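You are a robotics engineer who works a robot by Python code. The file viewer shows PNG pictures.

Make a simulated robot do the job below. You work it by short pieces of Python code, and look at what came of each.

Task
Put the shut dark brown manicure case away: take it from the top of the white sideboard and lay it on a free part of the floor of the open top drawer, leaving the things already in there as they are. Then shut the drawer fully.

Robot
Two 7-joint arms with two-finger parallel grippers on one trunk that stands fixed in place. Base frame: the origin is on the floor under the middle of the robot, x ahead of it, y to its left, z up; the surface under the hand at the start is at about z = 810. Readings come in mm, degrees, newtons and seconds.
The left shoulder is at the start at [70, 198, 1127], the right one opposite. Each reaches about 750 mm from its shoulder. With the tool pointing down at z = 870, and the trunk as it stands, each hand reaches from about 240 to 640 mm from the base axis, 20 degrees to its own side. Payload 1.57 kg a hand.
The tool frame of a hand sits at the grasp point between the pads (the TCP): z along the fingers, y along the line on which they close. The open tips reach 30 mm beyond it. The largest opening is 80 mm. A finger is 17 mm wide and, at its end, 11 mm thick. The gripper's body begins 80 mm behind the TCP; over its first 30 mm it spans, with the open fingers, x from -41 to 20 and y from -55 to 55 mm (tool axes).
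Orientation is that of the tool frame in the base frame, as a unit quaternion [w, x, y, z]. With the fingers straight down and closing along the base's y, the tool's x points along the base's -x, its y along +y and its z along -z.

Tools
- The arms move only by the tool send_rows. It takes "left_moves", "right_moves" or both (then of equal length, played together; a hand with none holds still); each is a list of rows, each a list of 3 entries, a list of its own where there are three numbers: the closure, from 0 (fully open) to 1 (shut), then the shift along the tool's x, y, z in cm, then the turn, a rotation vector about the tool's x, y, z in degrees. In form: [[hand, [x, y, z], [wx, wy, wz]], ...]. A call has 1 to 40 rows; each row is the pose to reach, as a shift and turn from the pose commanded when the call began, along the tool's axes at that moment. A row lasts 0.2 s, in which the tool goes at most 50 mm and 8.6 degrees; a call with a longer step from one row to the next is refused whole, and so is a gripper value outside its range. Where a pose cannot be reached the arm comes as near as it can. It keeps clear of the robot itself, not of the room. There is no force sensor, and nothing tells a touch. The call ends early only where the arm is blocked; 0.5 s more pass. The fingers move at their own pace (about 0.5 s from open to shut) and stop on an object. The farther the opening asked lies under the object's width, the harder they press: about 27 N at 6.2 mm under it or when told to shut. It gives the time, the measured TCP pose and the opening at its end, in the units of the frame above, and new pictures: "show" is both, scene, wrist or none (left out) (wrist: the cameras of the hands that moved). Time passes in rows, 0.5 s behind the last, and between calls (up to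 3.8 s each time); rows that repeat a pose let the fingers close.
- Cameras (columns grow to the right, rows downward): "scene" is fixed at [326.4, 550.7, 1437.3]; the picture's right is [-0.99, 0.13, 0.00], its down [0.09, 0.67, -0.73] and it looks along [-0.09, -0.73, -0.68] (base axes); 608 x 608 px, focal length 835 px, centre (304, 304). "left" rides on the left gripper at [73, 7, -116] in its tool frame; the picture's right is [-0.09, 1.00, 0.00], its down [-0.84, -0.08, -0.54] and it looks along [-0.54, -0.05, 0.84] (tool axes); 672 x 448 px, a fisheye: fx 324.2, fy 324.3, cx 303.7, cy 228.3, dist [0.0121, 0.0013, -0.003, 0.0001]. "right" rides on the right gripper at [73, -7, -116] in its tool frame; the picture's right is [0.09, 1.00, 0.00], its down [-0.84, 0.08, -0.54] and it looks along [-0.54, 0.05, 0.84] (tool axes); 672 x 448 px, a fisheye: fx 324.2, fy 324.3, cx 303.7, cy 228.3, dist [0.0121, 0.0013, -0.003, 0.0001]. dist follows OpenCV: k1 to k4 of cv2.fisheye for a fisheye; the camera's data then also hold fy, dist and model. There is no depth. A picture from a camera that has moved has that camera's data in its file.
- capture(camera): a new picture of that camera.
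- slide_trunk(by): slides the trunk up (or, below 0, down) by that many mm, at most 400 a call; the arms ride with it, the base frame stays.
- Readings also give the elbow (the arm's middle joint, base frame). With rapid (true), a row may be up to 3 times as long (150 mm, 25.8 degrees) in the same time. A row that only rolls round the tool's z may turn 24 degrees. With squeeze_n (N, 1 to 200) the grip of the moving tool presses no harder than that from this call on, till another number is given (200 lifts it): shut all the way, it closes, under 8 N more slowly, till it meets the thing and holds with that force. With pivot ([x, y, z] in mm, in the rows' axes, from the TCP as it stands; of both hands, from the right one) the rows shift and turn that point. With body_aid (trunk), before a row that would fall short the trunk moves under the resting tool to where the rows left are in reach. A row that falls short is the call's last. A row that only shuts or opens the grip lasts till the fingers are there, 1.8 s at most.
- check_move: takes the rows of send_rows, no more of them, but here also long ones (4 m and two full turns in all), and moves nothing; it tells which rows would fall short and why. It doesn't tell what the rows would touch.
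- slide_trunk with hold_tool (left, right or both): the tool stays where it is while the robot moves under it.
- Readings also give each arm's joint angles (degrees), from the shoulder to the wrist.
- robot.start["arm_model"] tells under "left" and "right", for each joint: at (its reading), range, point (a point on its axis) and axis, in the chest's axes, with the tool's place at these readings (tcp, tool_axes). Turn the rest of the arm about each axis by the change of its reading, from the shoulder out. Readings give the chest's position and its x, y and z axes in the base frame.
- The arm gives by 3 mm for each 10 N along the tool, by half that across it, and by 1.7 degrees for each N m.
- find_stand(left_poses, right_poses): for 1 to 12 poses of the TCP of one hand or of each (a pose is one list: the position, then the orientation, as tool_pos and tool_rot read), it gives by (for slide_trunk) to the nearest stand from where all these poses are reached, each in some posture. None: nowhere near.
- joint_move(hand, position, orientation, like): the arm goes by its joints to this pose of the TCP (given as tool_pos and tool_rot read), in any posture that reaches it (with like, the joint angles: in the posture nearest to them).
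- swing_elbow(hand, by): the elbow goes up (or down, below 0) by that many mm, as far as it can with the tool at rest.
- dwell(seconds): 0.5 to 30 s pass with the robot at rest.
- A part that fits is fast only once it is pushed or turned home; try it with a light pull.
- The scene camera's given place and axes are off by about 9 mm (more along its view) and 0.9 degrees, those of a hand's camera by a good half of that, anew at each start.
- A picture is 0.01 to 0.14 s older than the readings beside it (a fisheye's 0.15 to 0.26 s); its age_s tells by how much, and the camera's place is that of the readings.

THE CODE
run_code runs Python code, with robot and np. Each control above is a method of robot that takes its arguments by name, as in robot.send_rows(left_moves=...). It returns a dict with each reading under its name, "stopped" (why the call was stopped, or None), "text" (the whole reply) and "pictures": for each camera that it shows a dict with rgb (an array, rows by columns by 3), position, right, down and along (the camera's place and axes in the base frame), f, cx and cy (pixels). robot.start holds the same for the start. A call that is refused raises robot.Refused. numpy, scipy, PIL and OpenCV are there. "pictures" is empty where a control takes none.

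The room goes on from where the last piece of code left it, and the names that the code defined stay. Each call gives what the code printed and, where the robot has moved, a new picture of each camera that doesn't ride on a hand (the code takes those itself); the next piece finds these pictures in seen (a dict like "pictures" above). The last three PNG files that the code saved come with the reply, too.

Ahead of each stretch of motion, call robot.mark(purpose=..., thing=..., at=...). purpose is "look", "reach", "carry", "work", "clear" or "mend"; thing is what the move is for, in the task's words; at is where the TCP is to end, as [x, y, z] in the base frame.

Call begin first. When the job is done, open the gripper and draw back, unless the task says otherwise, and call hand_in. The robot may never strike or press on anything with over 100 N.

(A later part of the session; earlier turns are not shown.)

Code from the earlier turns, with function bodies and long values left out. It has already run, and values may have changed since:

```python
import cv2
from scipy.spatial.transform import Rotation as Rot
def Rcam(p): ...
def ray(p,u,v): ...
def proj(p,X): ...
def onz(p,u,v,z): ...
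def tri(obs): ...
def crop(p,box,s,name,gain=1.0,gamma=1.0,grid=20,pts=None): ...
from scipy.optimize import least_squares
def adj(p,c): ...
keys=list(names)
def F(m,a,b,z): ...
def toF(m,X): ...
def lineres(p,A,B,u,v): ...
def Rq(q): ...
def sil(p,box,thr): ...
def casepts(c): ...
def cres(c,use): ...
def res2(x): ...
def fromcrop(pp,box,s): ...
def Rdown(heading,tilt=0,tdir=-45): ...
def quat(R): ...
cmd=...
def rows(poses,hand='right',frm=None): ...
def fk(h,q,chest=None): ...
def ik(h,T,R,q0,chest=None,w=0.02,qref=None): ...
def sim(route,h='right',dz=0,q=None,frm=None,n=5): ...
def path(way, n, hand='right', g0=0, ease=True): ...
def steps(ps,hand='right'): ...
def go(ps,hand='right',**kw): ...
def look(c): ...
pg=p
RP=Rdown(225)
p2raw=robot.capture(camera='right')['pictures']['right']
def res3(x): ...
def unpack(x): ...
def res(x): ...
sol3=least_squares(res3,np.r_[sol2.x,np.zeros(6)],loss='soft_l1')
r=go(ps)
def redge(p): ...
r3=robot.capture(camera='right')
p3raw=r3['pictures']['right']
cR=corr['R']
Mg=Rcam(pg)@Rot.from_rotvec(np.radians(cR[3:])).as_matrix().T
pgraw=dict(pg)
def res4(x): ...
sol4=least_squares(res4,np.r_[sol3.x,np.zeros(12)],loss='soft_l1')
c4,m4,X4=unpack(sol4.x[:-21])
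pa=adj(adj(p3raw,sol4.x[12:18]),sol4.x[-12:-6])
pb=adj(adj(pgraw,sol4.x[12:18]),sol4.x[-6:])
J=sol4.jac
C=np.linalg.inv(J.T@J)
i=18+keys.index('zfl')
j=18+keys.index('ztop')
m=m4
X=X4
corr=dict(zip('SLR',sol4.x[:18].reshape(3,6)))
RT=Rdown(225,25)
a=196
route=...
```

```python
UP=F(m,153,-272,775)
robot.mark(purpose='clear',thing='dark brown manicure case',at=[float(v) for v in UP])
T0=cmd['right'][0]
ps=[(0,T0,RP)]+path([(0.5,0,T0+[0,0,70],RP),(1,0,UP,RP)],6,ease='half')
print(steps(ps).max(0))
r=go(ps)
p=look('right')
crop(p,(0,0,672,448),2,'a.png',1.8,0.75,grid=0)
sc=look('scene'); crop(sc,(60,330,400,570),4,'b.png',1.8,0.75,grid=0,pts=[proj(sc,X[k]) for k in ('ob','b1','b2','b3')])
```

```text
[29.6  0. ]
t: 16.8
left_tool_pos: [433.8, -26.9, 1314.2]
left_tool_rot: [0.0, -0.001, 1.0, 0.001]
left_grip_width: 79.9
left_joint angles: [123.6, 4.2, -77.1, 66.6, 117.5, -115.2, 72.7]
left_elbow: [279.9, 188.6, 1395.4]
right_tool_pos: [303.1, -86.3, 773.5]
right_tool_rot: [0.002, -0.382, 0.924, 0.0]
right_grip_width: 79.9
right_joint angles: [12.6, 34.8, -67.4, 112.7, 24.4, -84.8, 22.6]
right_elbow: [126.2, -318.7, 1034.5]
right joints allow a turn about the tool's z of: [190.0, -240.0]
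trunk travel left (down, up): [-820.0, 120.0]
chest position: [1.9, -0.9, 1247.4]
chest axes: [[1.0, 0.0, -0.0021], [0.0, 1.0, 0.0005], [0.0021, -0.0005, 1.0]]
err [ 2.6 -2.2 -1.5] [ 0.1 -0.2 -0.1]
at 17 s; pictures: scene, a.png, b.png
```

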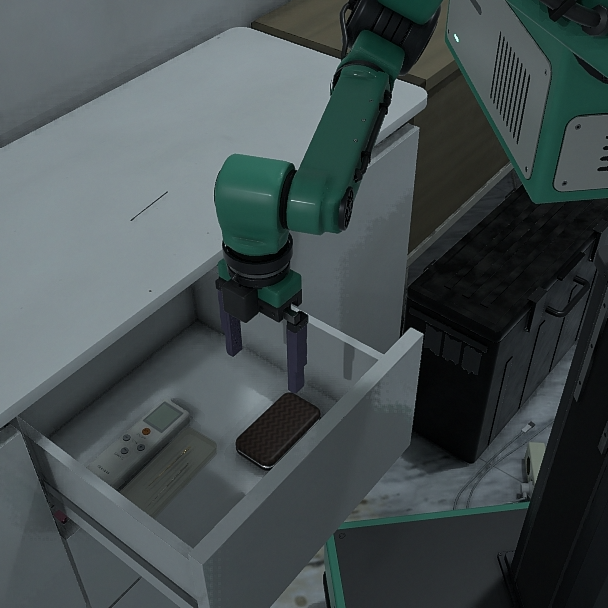

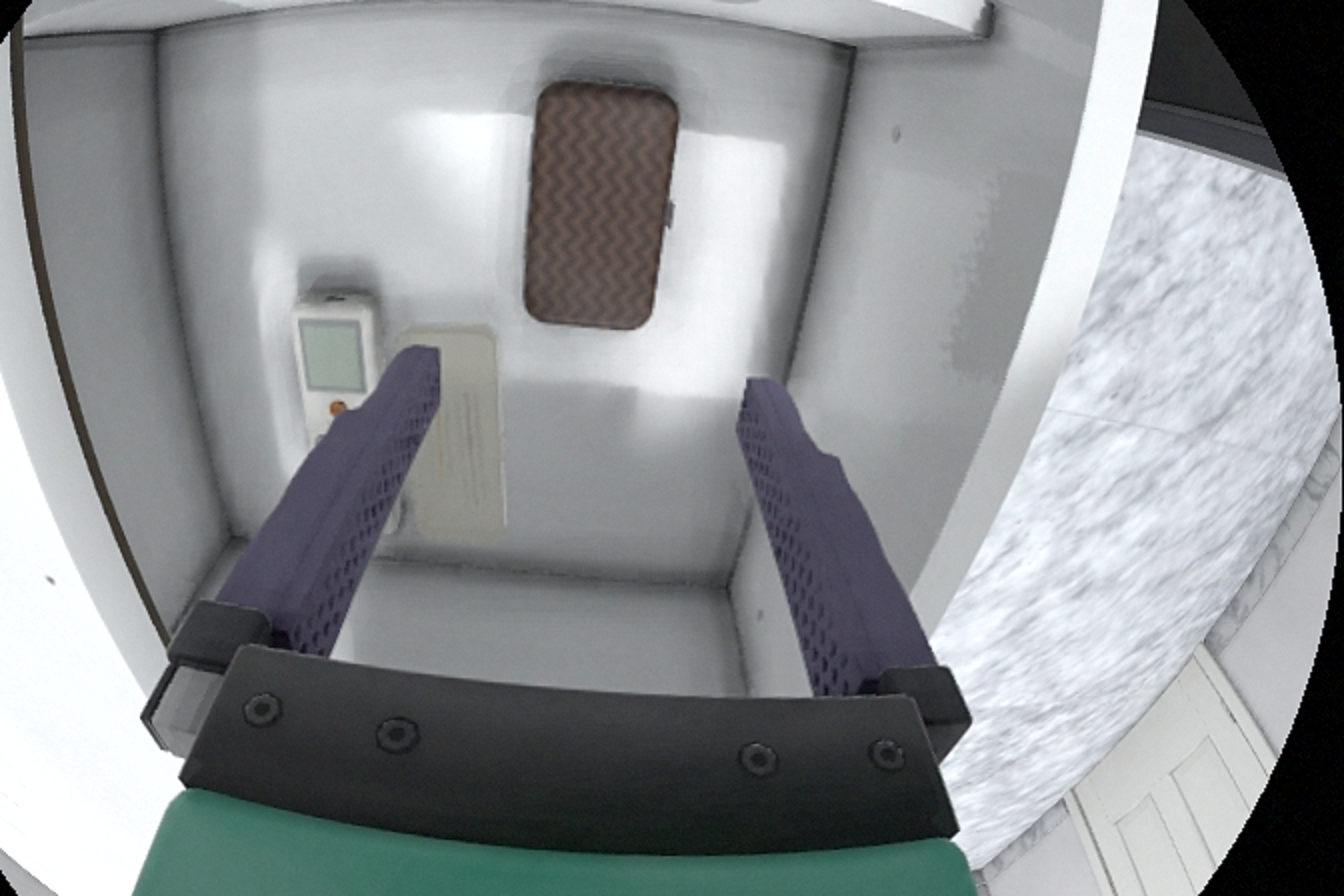

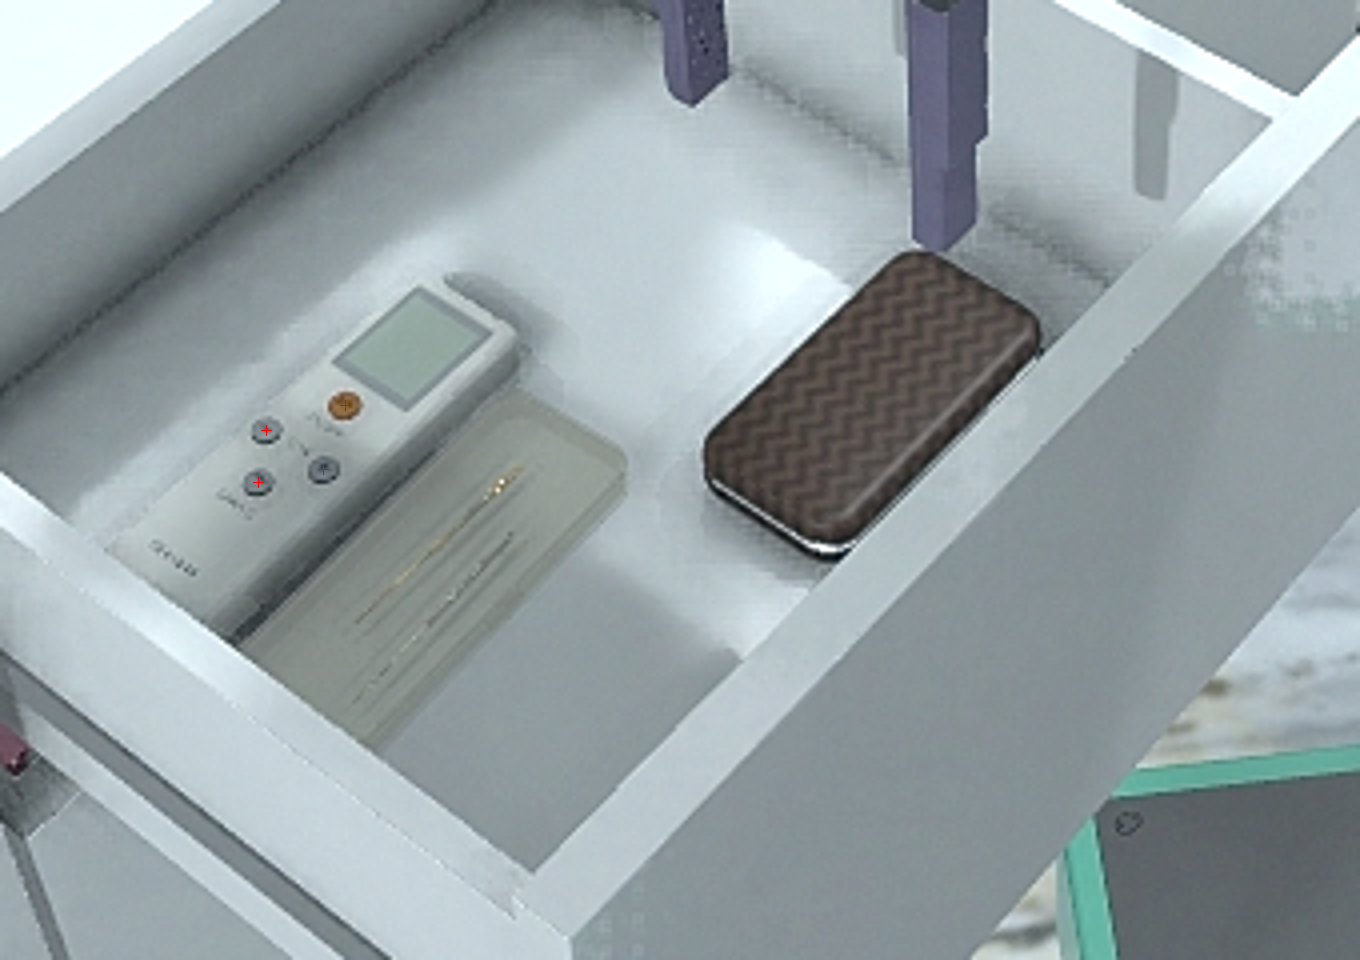

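```python
RT=Rdown(225,25); PRE=F(m,196,-120,757)
ps=path([(0.2,0.6,F(m,162,-250,812),Rdown(225,3)),(0.42,1,F(m,178,-190,828),Rdown(225,10)),(0.65,1,F(m,192,-126,815),Rdown(225,19)),(0.84,1,F(m,196,-111,782),Rdown(225,24)),(1,1,PRE,RT)],11,ease='half')
def clear_front(g,T,R):
    w=40*(1-g); best=1e9
    for sy in (1,-1):
        for (y,z) in ((w,30),(w+11,30),(w+18,0),(w+20,-70),(55,-80)):
            a,b,zz=toF(m,T+R@np.array([0,sy*y,z]))
            db=max(m['bfi']-b,b-m['bfo'],0); dz=max(zz-m['zft'],0); best=min(best,np.hypot(db,dz))
    return best
for g,T,R in ps: print(round(g,2),toF(m,T),round(clear_front(g,T,R)),round(clear_front(0,T,R)))
print(steps(ps).max(0)); ck=robot.check_move(right_moves=rows(ps)); print(ck['text'])
assert ck['text']=='every row is in reach' and min(clear_front(*x) for x in ps)>9
robot.mark(purpose='reach',thing='top drawer',at=[float(v) for v in PRE])
r=go(ps)
p=look('right'); crop(p,(0,0,672,448),2,'a.png',1.3,0.8,grid=0,pts=[proj(p,F(m,a,b,m['zft'])) for a in np.linspace(m['aR'],m['aL'],12) for b in (m['bfo'],m['bfi'])])
```

```text
0.19 [ 155.  -268.6  787.7] 52 45
0.42 [ 158.3 -260.2  802.4] 56 39
0.65 [ 163.4 -246.   814.4] 55 31
0.9 [ 171.1 -217.8  824.3] 45 24
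1.0 [ 179.5 -183.7  827.8] 33 27
1.0 [ 187.5 -146.4  822.4] 28 43
1.0 [ 192.7 -123.4  812.6] 26 34
1.0 [ 195.4 -113.1  793.8] 20 18
1.0 [ 196.  -111.3  777.2] 21 2
1.0 [ 196.2 -114.7  765.4] 17 0
1.0 [ 196. -120.  757.] 12 0
[38.6  4.8]
every row is in reach
t: 19.4
left_tool_pos: [432.5, -26.6, 1313.5]
left_tool_rot: [0.0, -0.001, 1.0, 0.0]
left_grip_width: 79.9
left_joint angles: [123.7, 4.0, -77.1, 66.2, 117.4, -115.4, 72.6]
left_elbow: [277.5, 188.5, 1389.0]
right_tool_pos: [224.2, 53.0, 759.2]
right_tool_rot: [0.081, -0.374, 0.902, -0.199]
right_grip_width: 0.1
right_joint angles: [13.6, -0.5, -97.4, 82.3, -2.1, -100.7, 50.1]
right_elbow: [124.4, -169.0, 1003.1]
right joints allow a turn about the tool's z of: [120.0, -260.0]
trunk travel left (down, up): [-820.0, 120.0]
chest position: [2.2, -0.5, 1245.0]
chest axes: [[1.0, 0.0, -0.002], [0.0, 1.0, -0.0001], [0.002, 0.0001, 1.0]]
err [ 0.8 -0.8  2.2] [0.  0.2 0. ]
at 19 s; pictures: scene, a.png
```

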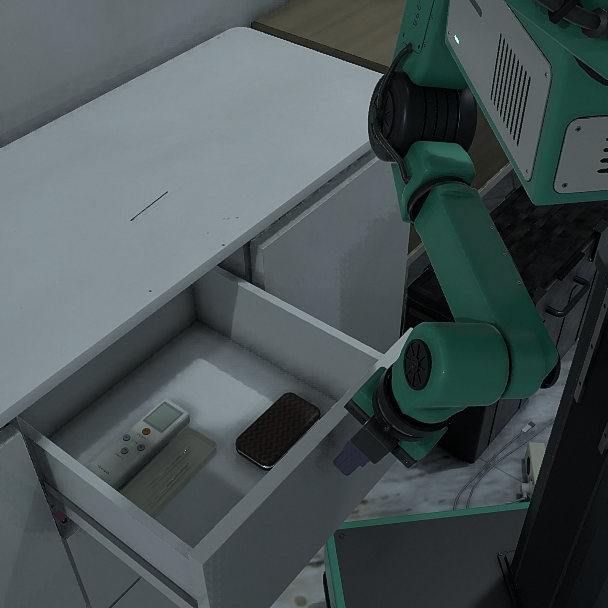

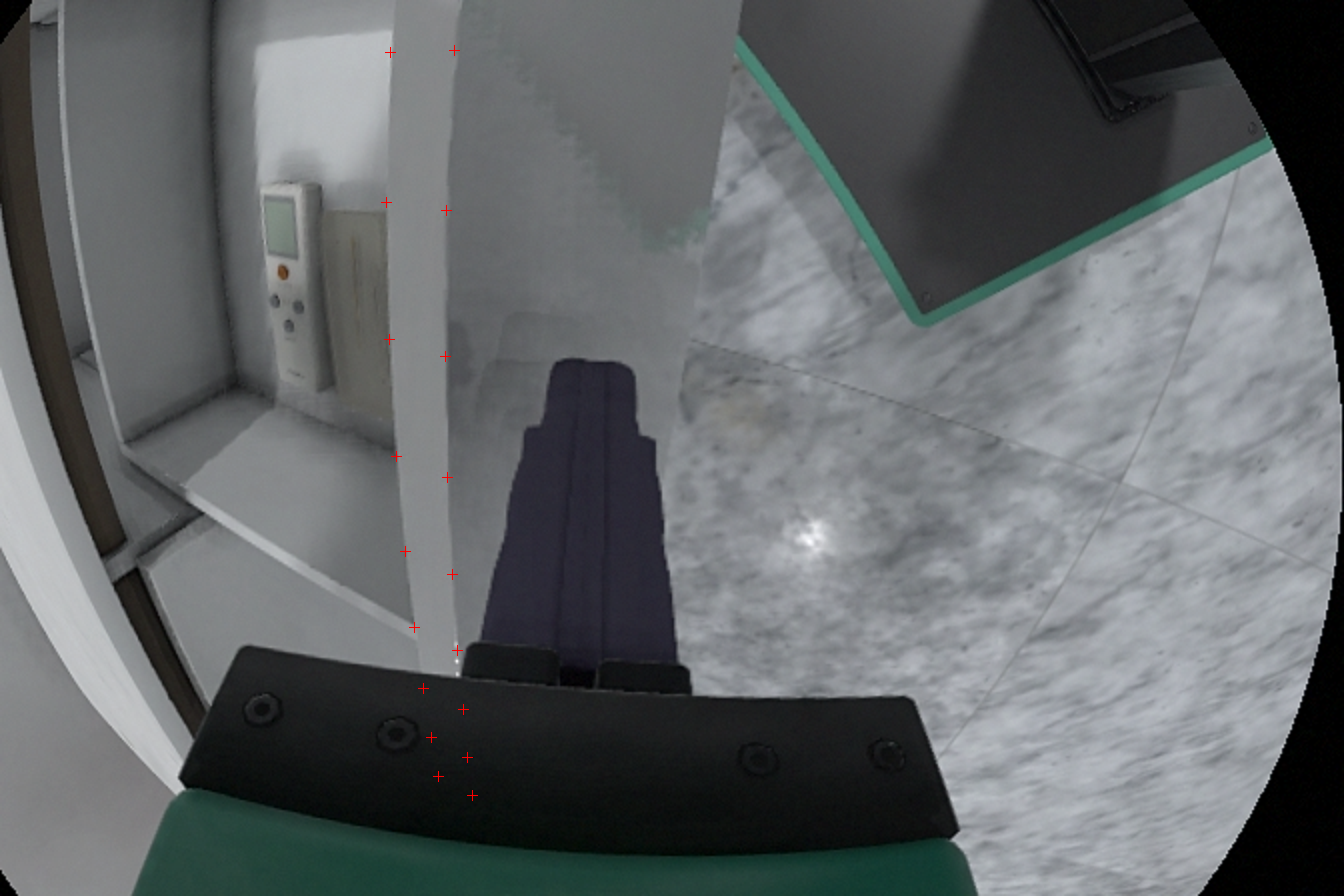

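```python
print('door top edge from the hand camera',[toF(m,onz(p,u/2,v/2,m['zft'])) for u,v in ((148,568),(205,700),(139,560))])
END=F(m,196,-380.5,757)
n=20; t=np.arange(1,n+1)/n
v=np.sin(np.pi*(t-0.5/n)**0.85)**1.3; s=np.cumsum(v)/v.sum()
T0=cmd['right'][0]
ps=[(1,T0+(END-T0)*k,RT) for k in s]
print(steps(ps)[:,0]); ck=robot.check_move(right_moves=rows(ps)); print(ck['text'])
assert ck['text']=='every row is in reach'
robot.mark(purpose='work',thing='top drawer',at=[float(v) for v in END])
r=go(ps); print(toF(m,r['right_tool_pos']))
p=look('right'); crop(p,(0,0,672,448),2,'a.png',1.3,0.8,grid=0,pts=[proj(p,F(m,a,m['bdoor'],m['zft'])) for a in np.linspace(m['aR'],m['aL'],12)])
sc=look('scene'); crop(sc,(0,380,140,608),5,'b.png',1.6,0.8,grid=0); crop(sc,(180,180,340,340),6,'c.png',1.6,0.8,grid=0)
```

```text
door top edge from the hand camera [array([ 376.7, -396.7,  764.1]), array([ 515.7, -405.5,  764.1]), array([ 376.4, -408. ,  764.1])]
[ 1.6  5.4  9.1 12.5 15.5 18.  19.9 21.1 21.7 21.6 20.9 19.6 17.8 15.7
 13.2 10.6  7.8  5.2  2.7  0.6]
every row is in reach
t: 23.7
left_tool_pos: [432.3, -27.4, 1312.7]
left_tool_rot: [0.0, -0.001, 1.0, 0.001]
left_grip_width: 79.9
left_joint angles: [123.7, 4.1, -77.0, 66.5, 117.5, -115.3, 72.8]
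left_elbow: [277.5, 188.5, 1389.0]
right_tool_pos: [407.8, -130.3, 758.4]
right_tool_rot: [0.082, -0.375, 0.902, -0.198]
right_grip_width: 0.1
right_joint angles: [27.1, 28.7, -80.4, 92.0, 10.3, -82.5, 28.5]
right_elbow: [177.6, -293.6, 1041.0]
right joints allow a turn about the tool's z of: [180.0, -240.0]
trunk travel left (down, up): [-820.0, 120.0]
chest position: [4.0, -0.8, 1246.6]
chest axes: [[1.0, -0.0001, -0.0024], [0.0001, 1.0, 0.0003], [0.0024, -0.0003, 1.0]]
err [0.1 0.1 1.4] [0.2 0.2 0.1]
[ 196.1 -380.5  758.4]
at 24 s; pictures: scene, a.png, b.png, c.png
```

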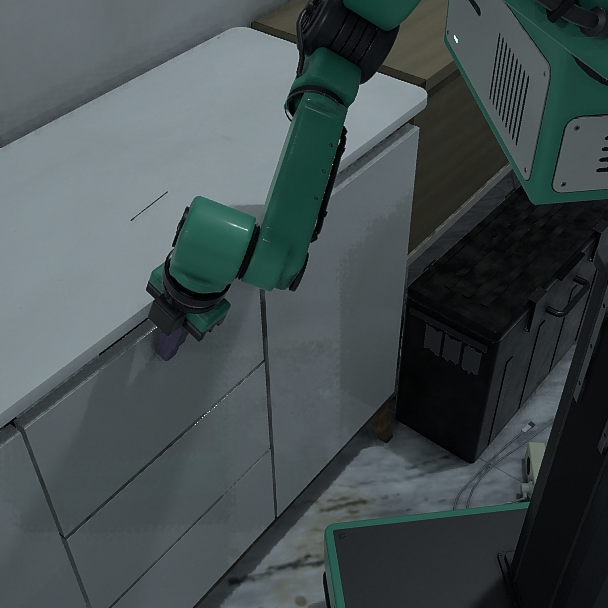

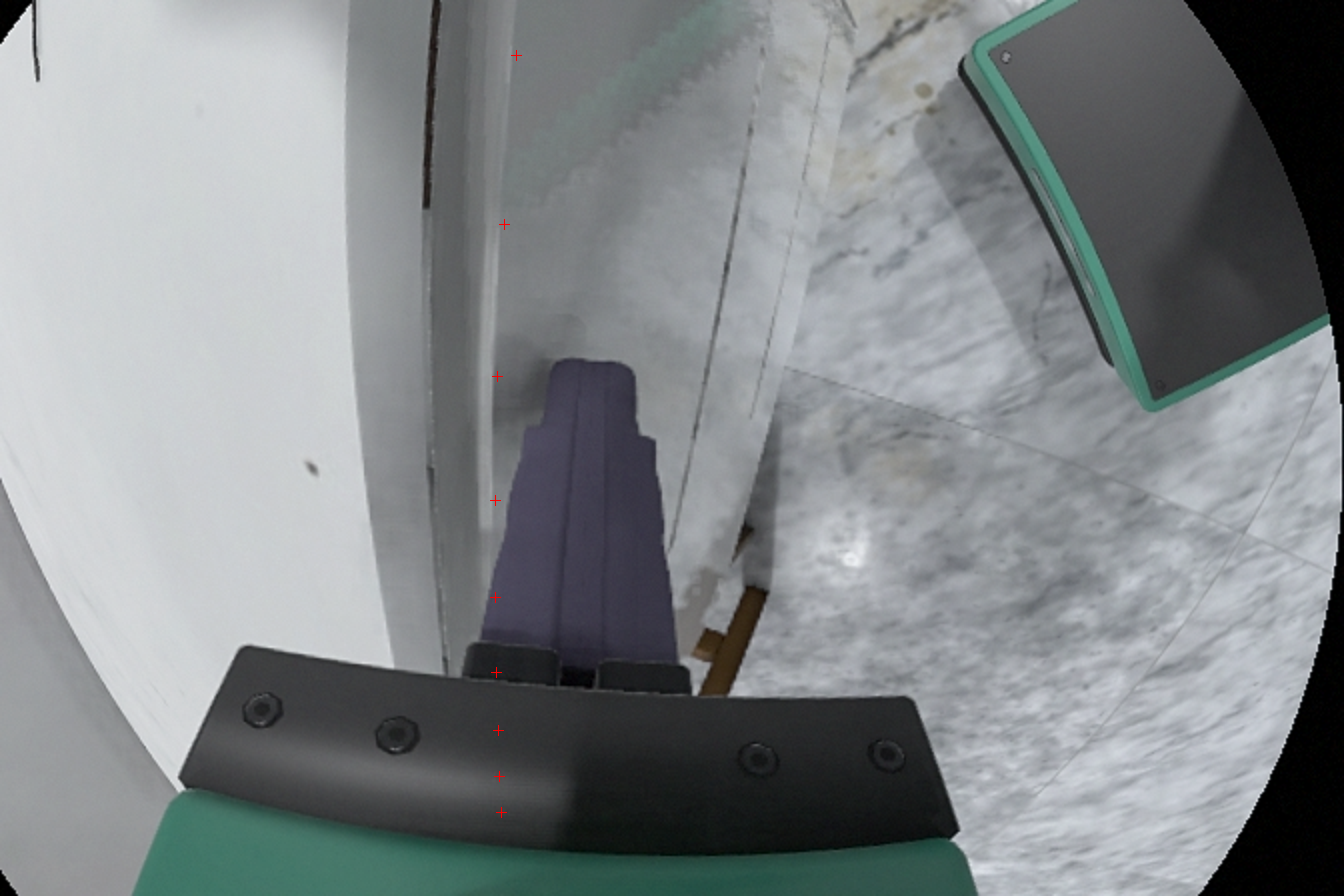

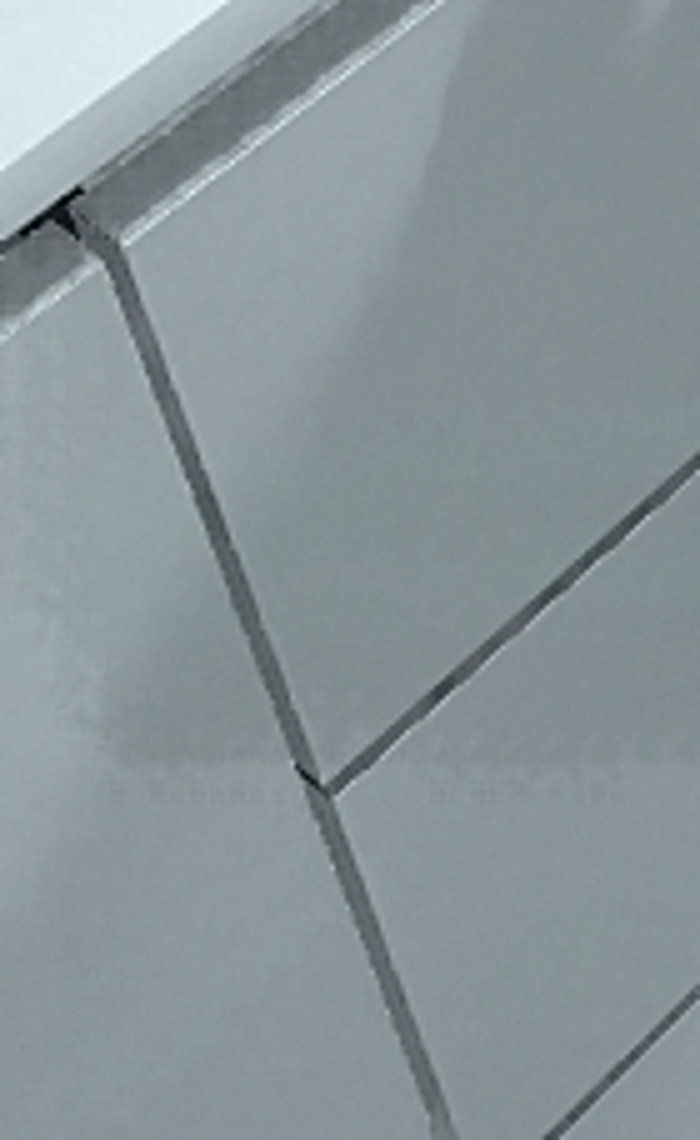

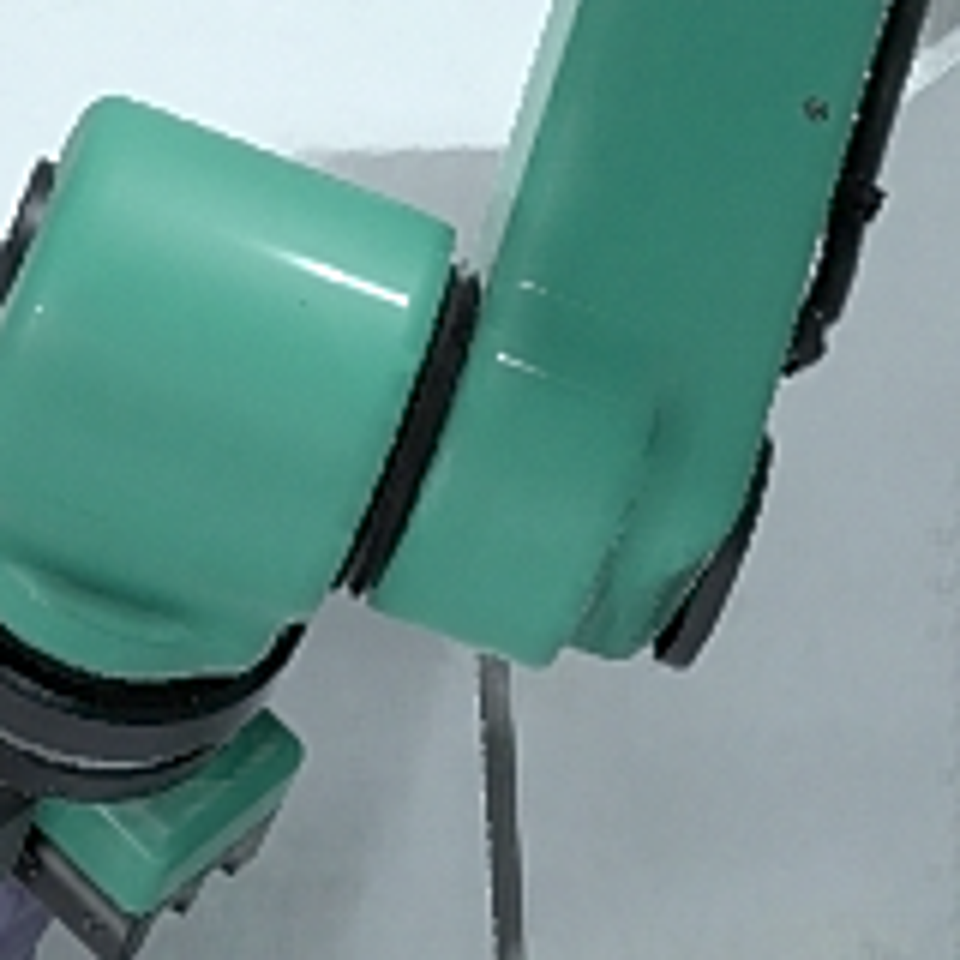

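```python
def flush(sc):
    g=sc['rgb'].astype(float).mean(2)
    from scipy.ndimage import map_coordinates as mc
    # top front edges: bright line, scanned along b
    out=[]
    for a in (440,425,410,395,370,355,340,320,300):
        bs=np.arange(-412,-390,0.1); uv=np.array([proj(sc,F(m,a,b,m['zft'])) for b in bs])
        if uv[:,0].min()<0: continue
        acc=0
        for da in np.linspace(-5,5,11):
            uv=np.array([proj(sc,F(m,a+da,b,m['zft'])) for b in bs]); acc=acc+mc(g,[uv[:,1],uv[:,0]],order=3,mode='nearest')
        out.append((a,round(bs[np.argmax(acc)],1)))
    print('top edge b',out)
    out=[]
    for z in (720,680,640,600,580,545,520,490,460):
        bs=np.arange(-402.5,-394,0.1); acc=0
        for dz in np.linspace(-10,10,21):
            uv=np.array([proj(sc,F(m,m['aL'],b,z+dz)) for b in bs]); acc=acc+mc(g,[uv[:,1],uv[:,0]],order=3,mode='nearest')
        out.append((z,round(bs[np.argmax(np.gradient(acc))],1)))
    print('side edge b',out)
flush(sc)
```

```text
top edge b [(395, np.float64(-402.4)), (370, np.float64(-402.4)), (355, np.float64(-402.4)), (340, np.float64(-402.4)), (320, np.float64(-402.4)), (300, np.float64(-402.4))]
side edge b [(720, np.float64(-402.5)), (680, np.float64(-402.5)), (640, np.float64(-402.5)), (600, np.float64(-402.5)), (580, np.float64(-402.5)), (545, np.float64(-401.9)), (520, np.float64(-401.6)), (490, np.float64(-402.0)), (460, np.float64(-401.9))]
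at 24 s; pictures: none, as the robot has not moved
```

```python
from scipy.ndimage import map_coordinates as mc
def flush(sc):
    g=sc['rgb'].astype(float).mean(2)
    def prof(fn,bs,ds):
        acc=0
        for d in ds:
            uv=np.array([proj(sc,fn(b,d)) for b in bs]); acc=acc+mc(g,[uv[:,1],uv[:,0]],order=3,mode='nearest')
        return acc/len(ds)
    bs=np.arange(-412,-392,0.1)
    print('top edge b',[(a,float(round(bs[np.argmax(prof(lambda b,d:F(m,a+d,b,m['zft']),bs,np.linspace(-4,4,9)))],1))) for a in (400,392,372,360,340,320,300)])
    bs=np.arange(-408,-394,0.1)
    print('side edge b',[(z,float(round(bs[np.argmax(np.gradient(prof(lambda b,d:F(m,m['aL'],b,z+d),bs,np.linspace(-12,12,13))))],1))) for z in (730,690,650,610,580,535,505,475,445)])
flush(sc)
```

```text
top edge b [(400, -402.5), (392, -402.5), (372, -402.5), (360, -402.5), (340, -402.4), (320, -402.4), (300, -402.4)]
side edge b [(730, -404.3), (690, -404.3), (650, -404.0), (610, -403.5), (580, -403.7), (535, -402.0), (505, -401.7), (475, -401.9), (445, -401.9)]
at 24 s; pictures: none, as the robot has not moved
```

```python
OUT=F(m,196,-265,845)
ps=path([(0.45,1,F(m,196,-320,783),Rdown(225,22)),(0.75,0.3,F(m,196,-286,818),Rdown(225,17)),(1,0,OUT,Rdown(225,12))],7,g0=1,ease='half')
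for g,T,R in ps: print(round(g,2),toF(m,T))
ck=robot.check_move(right_moves=rows(ps)); print(ck['text']); assert ck['text']=='every row is in reach'
robot.mark(purpose='clear',thing='top drawer',at=[float(v) for v in OUT])
r=go(ps)
p=look('right'); crop(p,(0,0,672,448),2,'a.png',1.3,0.8,grid=0)
sc=look('scene'); flush(sc); crop(sc,(0,180,420,608),3,'b.png',1.5,0.8,grid=0)
pl=look('left'); crop(pl,(0,0,672,448),2,'c.png',1.1,0.9,grid=0)
```

```text
1.0 [ 196.  -366.6  760.1]
1.0 [ 196.  -347.2  767.6]
1.0 [ 196.  -325.1  779.8]
0.74 [ 196.  -303.   798.2]
0.28 [ 196.  -284.8  819.5]
0.09 [ 196.  -272.3  834.8]
0.0 [ 196. -265.  845.]
every row is in reach
t: 25.6
left_tool_pos: [432.2, -27.0, 1312.7]
left_tool_rot: [0.0, -0.001, 1.0, 0.001]
left_grip_width: 79.9
left_joint angles: [123.6, 4.1, -77.1, 66.6, 117.5, -115.3, 72.7]
left_elbow: [277.5, 188.5, 1389.0]
right_tool_pos: [324.9, -49.4, 846.2]
right_tool_rot: [0.04, -0.38, 0.919, -0.096]
right_grip_width: 80.1
right_joint angles: [23.2, 26.3, -75.8, 117.3, 18.7, -102.9, 32.2]
right_elbow: [171.6, -283.6, 1032.2]
right joints allow a turn about the tool's z of: [180.0, -250.0]
trunk travel left (down, up): [-820.0, 120.0]
chest position: [3.7, -0.4, 1246.9]
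chest axes: [[1.0, 0.0, -0.0022], [0.0, 1.0, 0.0001], [0.0022, -0.0001, 1.0]]
err [-1.1 -0.7  1.2] [ 0.1  0.  -0.1]
top edge b [(400, -402.5), (392, -402.5), (372, -402.5), (360, -402.5), (340, -402.4), (320, -402.4), (300, -402.4)]
side edge b [(730, -404.3), (690, -404.3), (650, -404.2), (610, -403.9), (580, -403.9), (535, -402.0), (505, -401.7), (475, -401.9), (445, -401.8)]
at 26 s; pictures: scene, a.png, b.png, c.png
```

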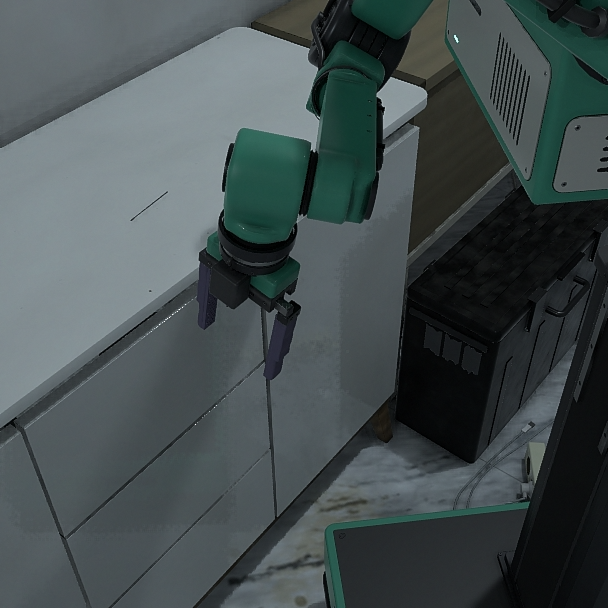

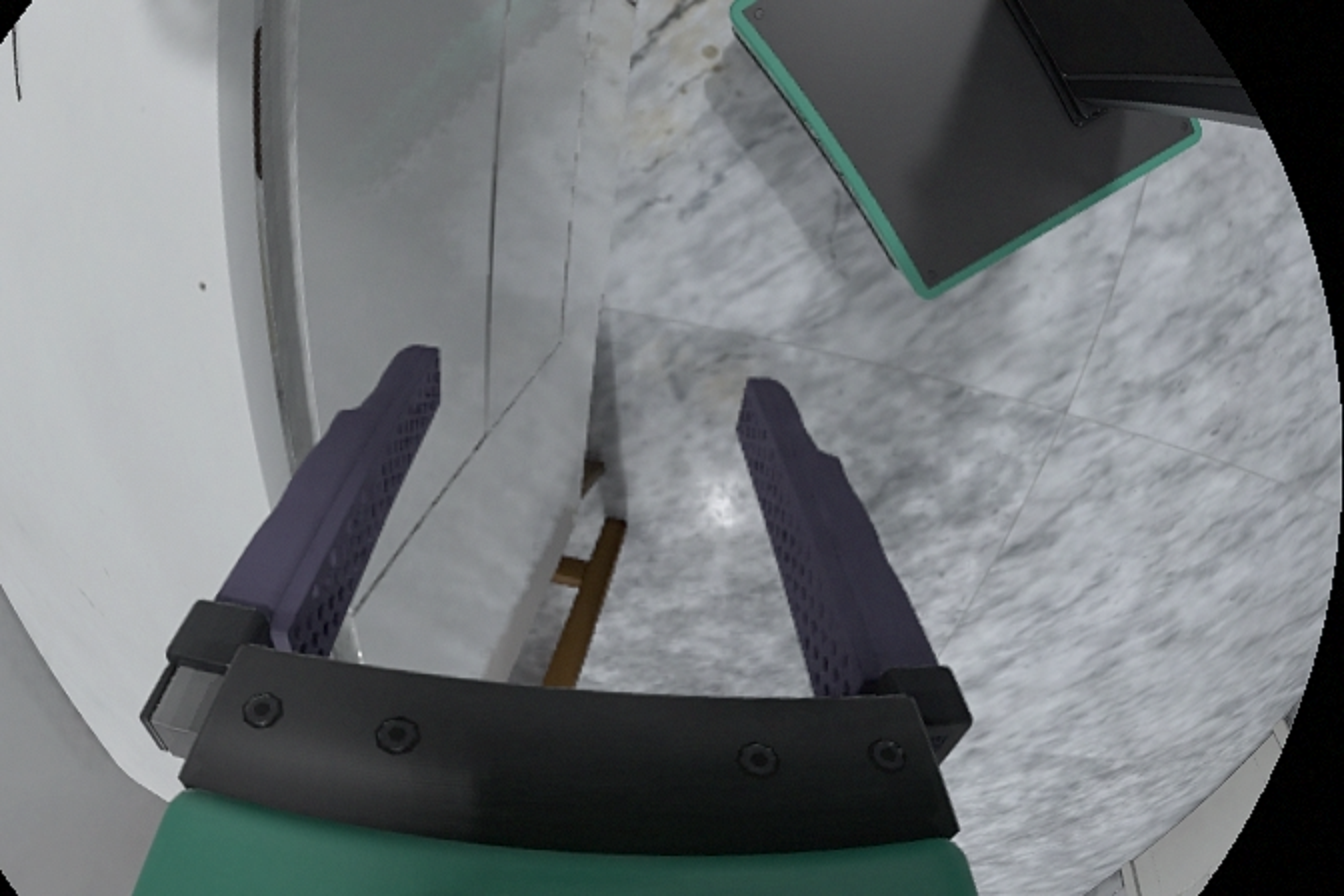

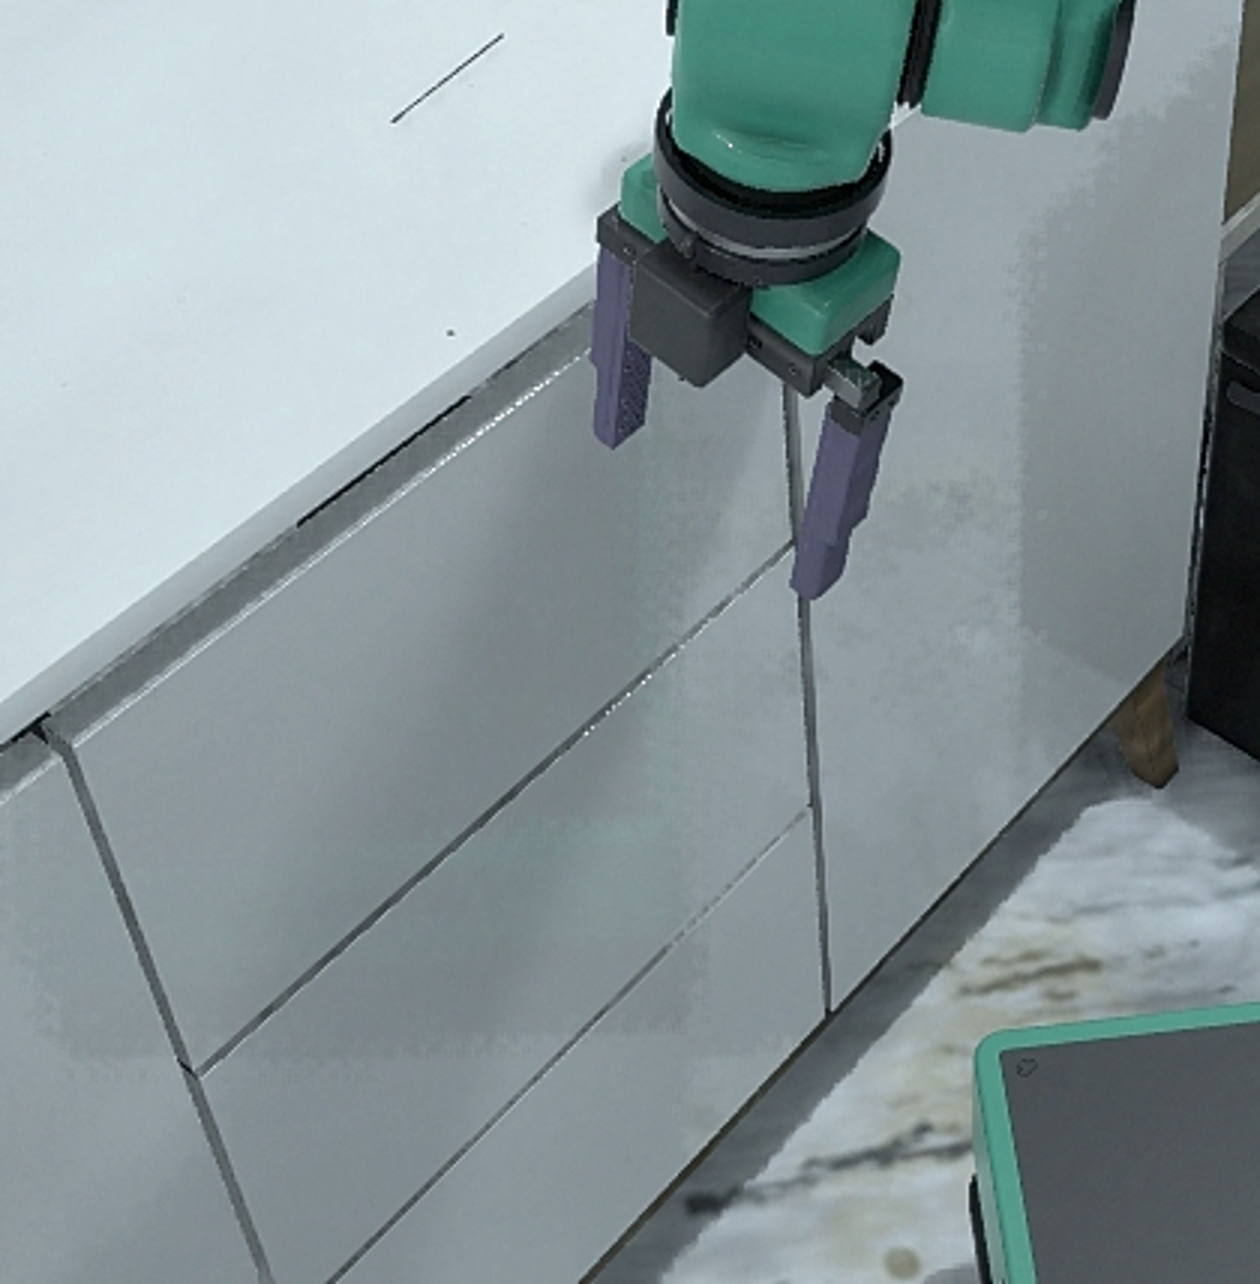

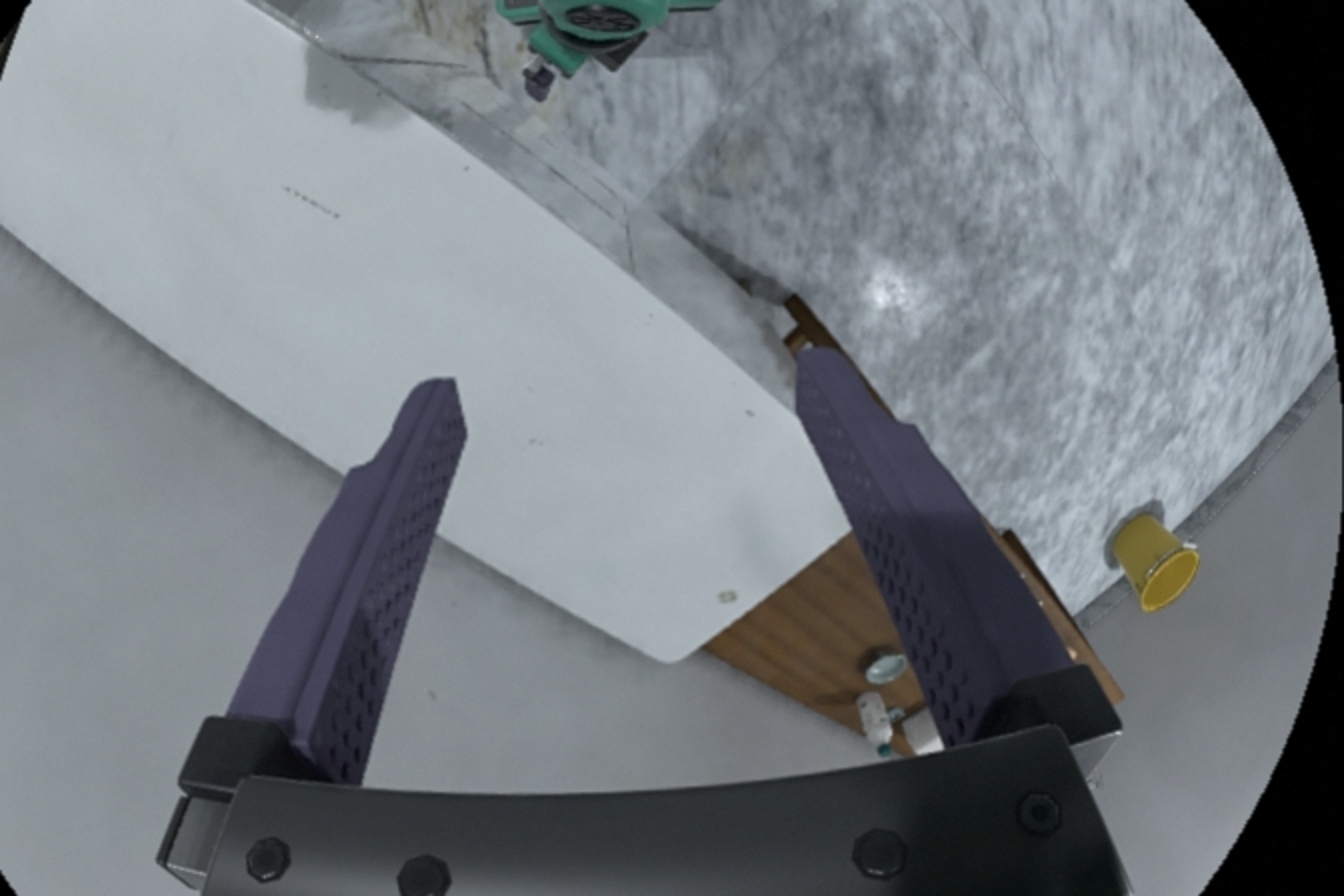

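Request:
hand_in()

```text
Handed in.
```

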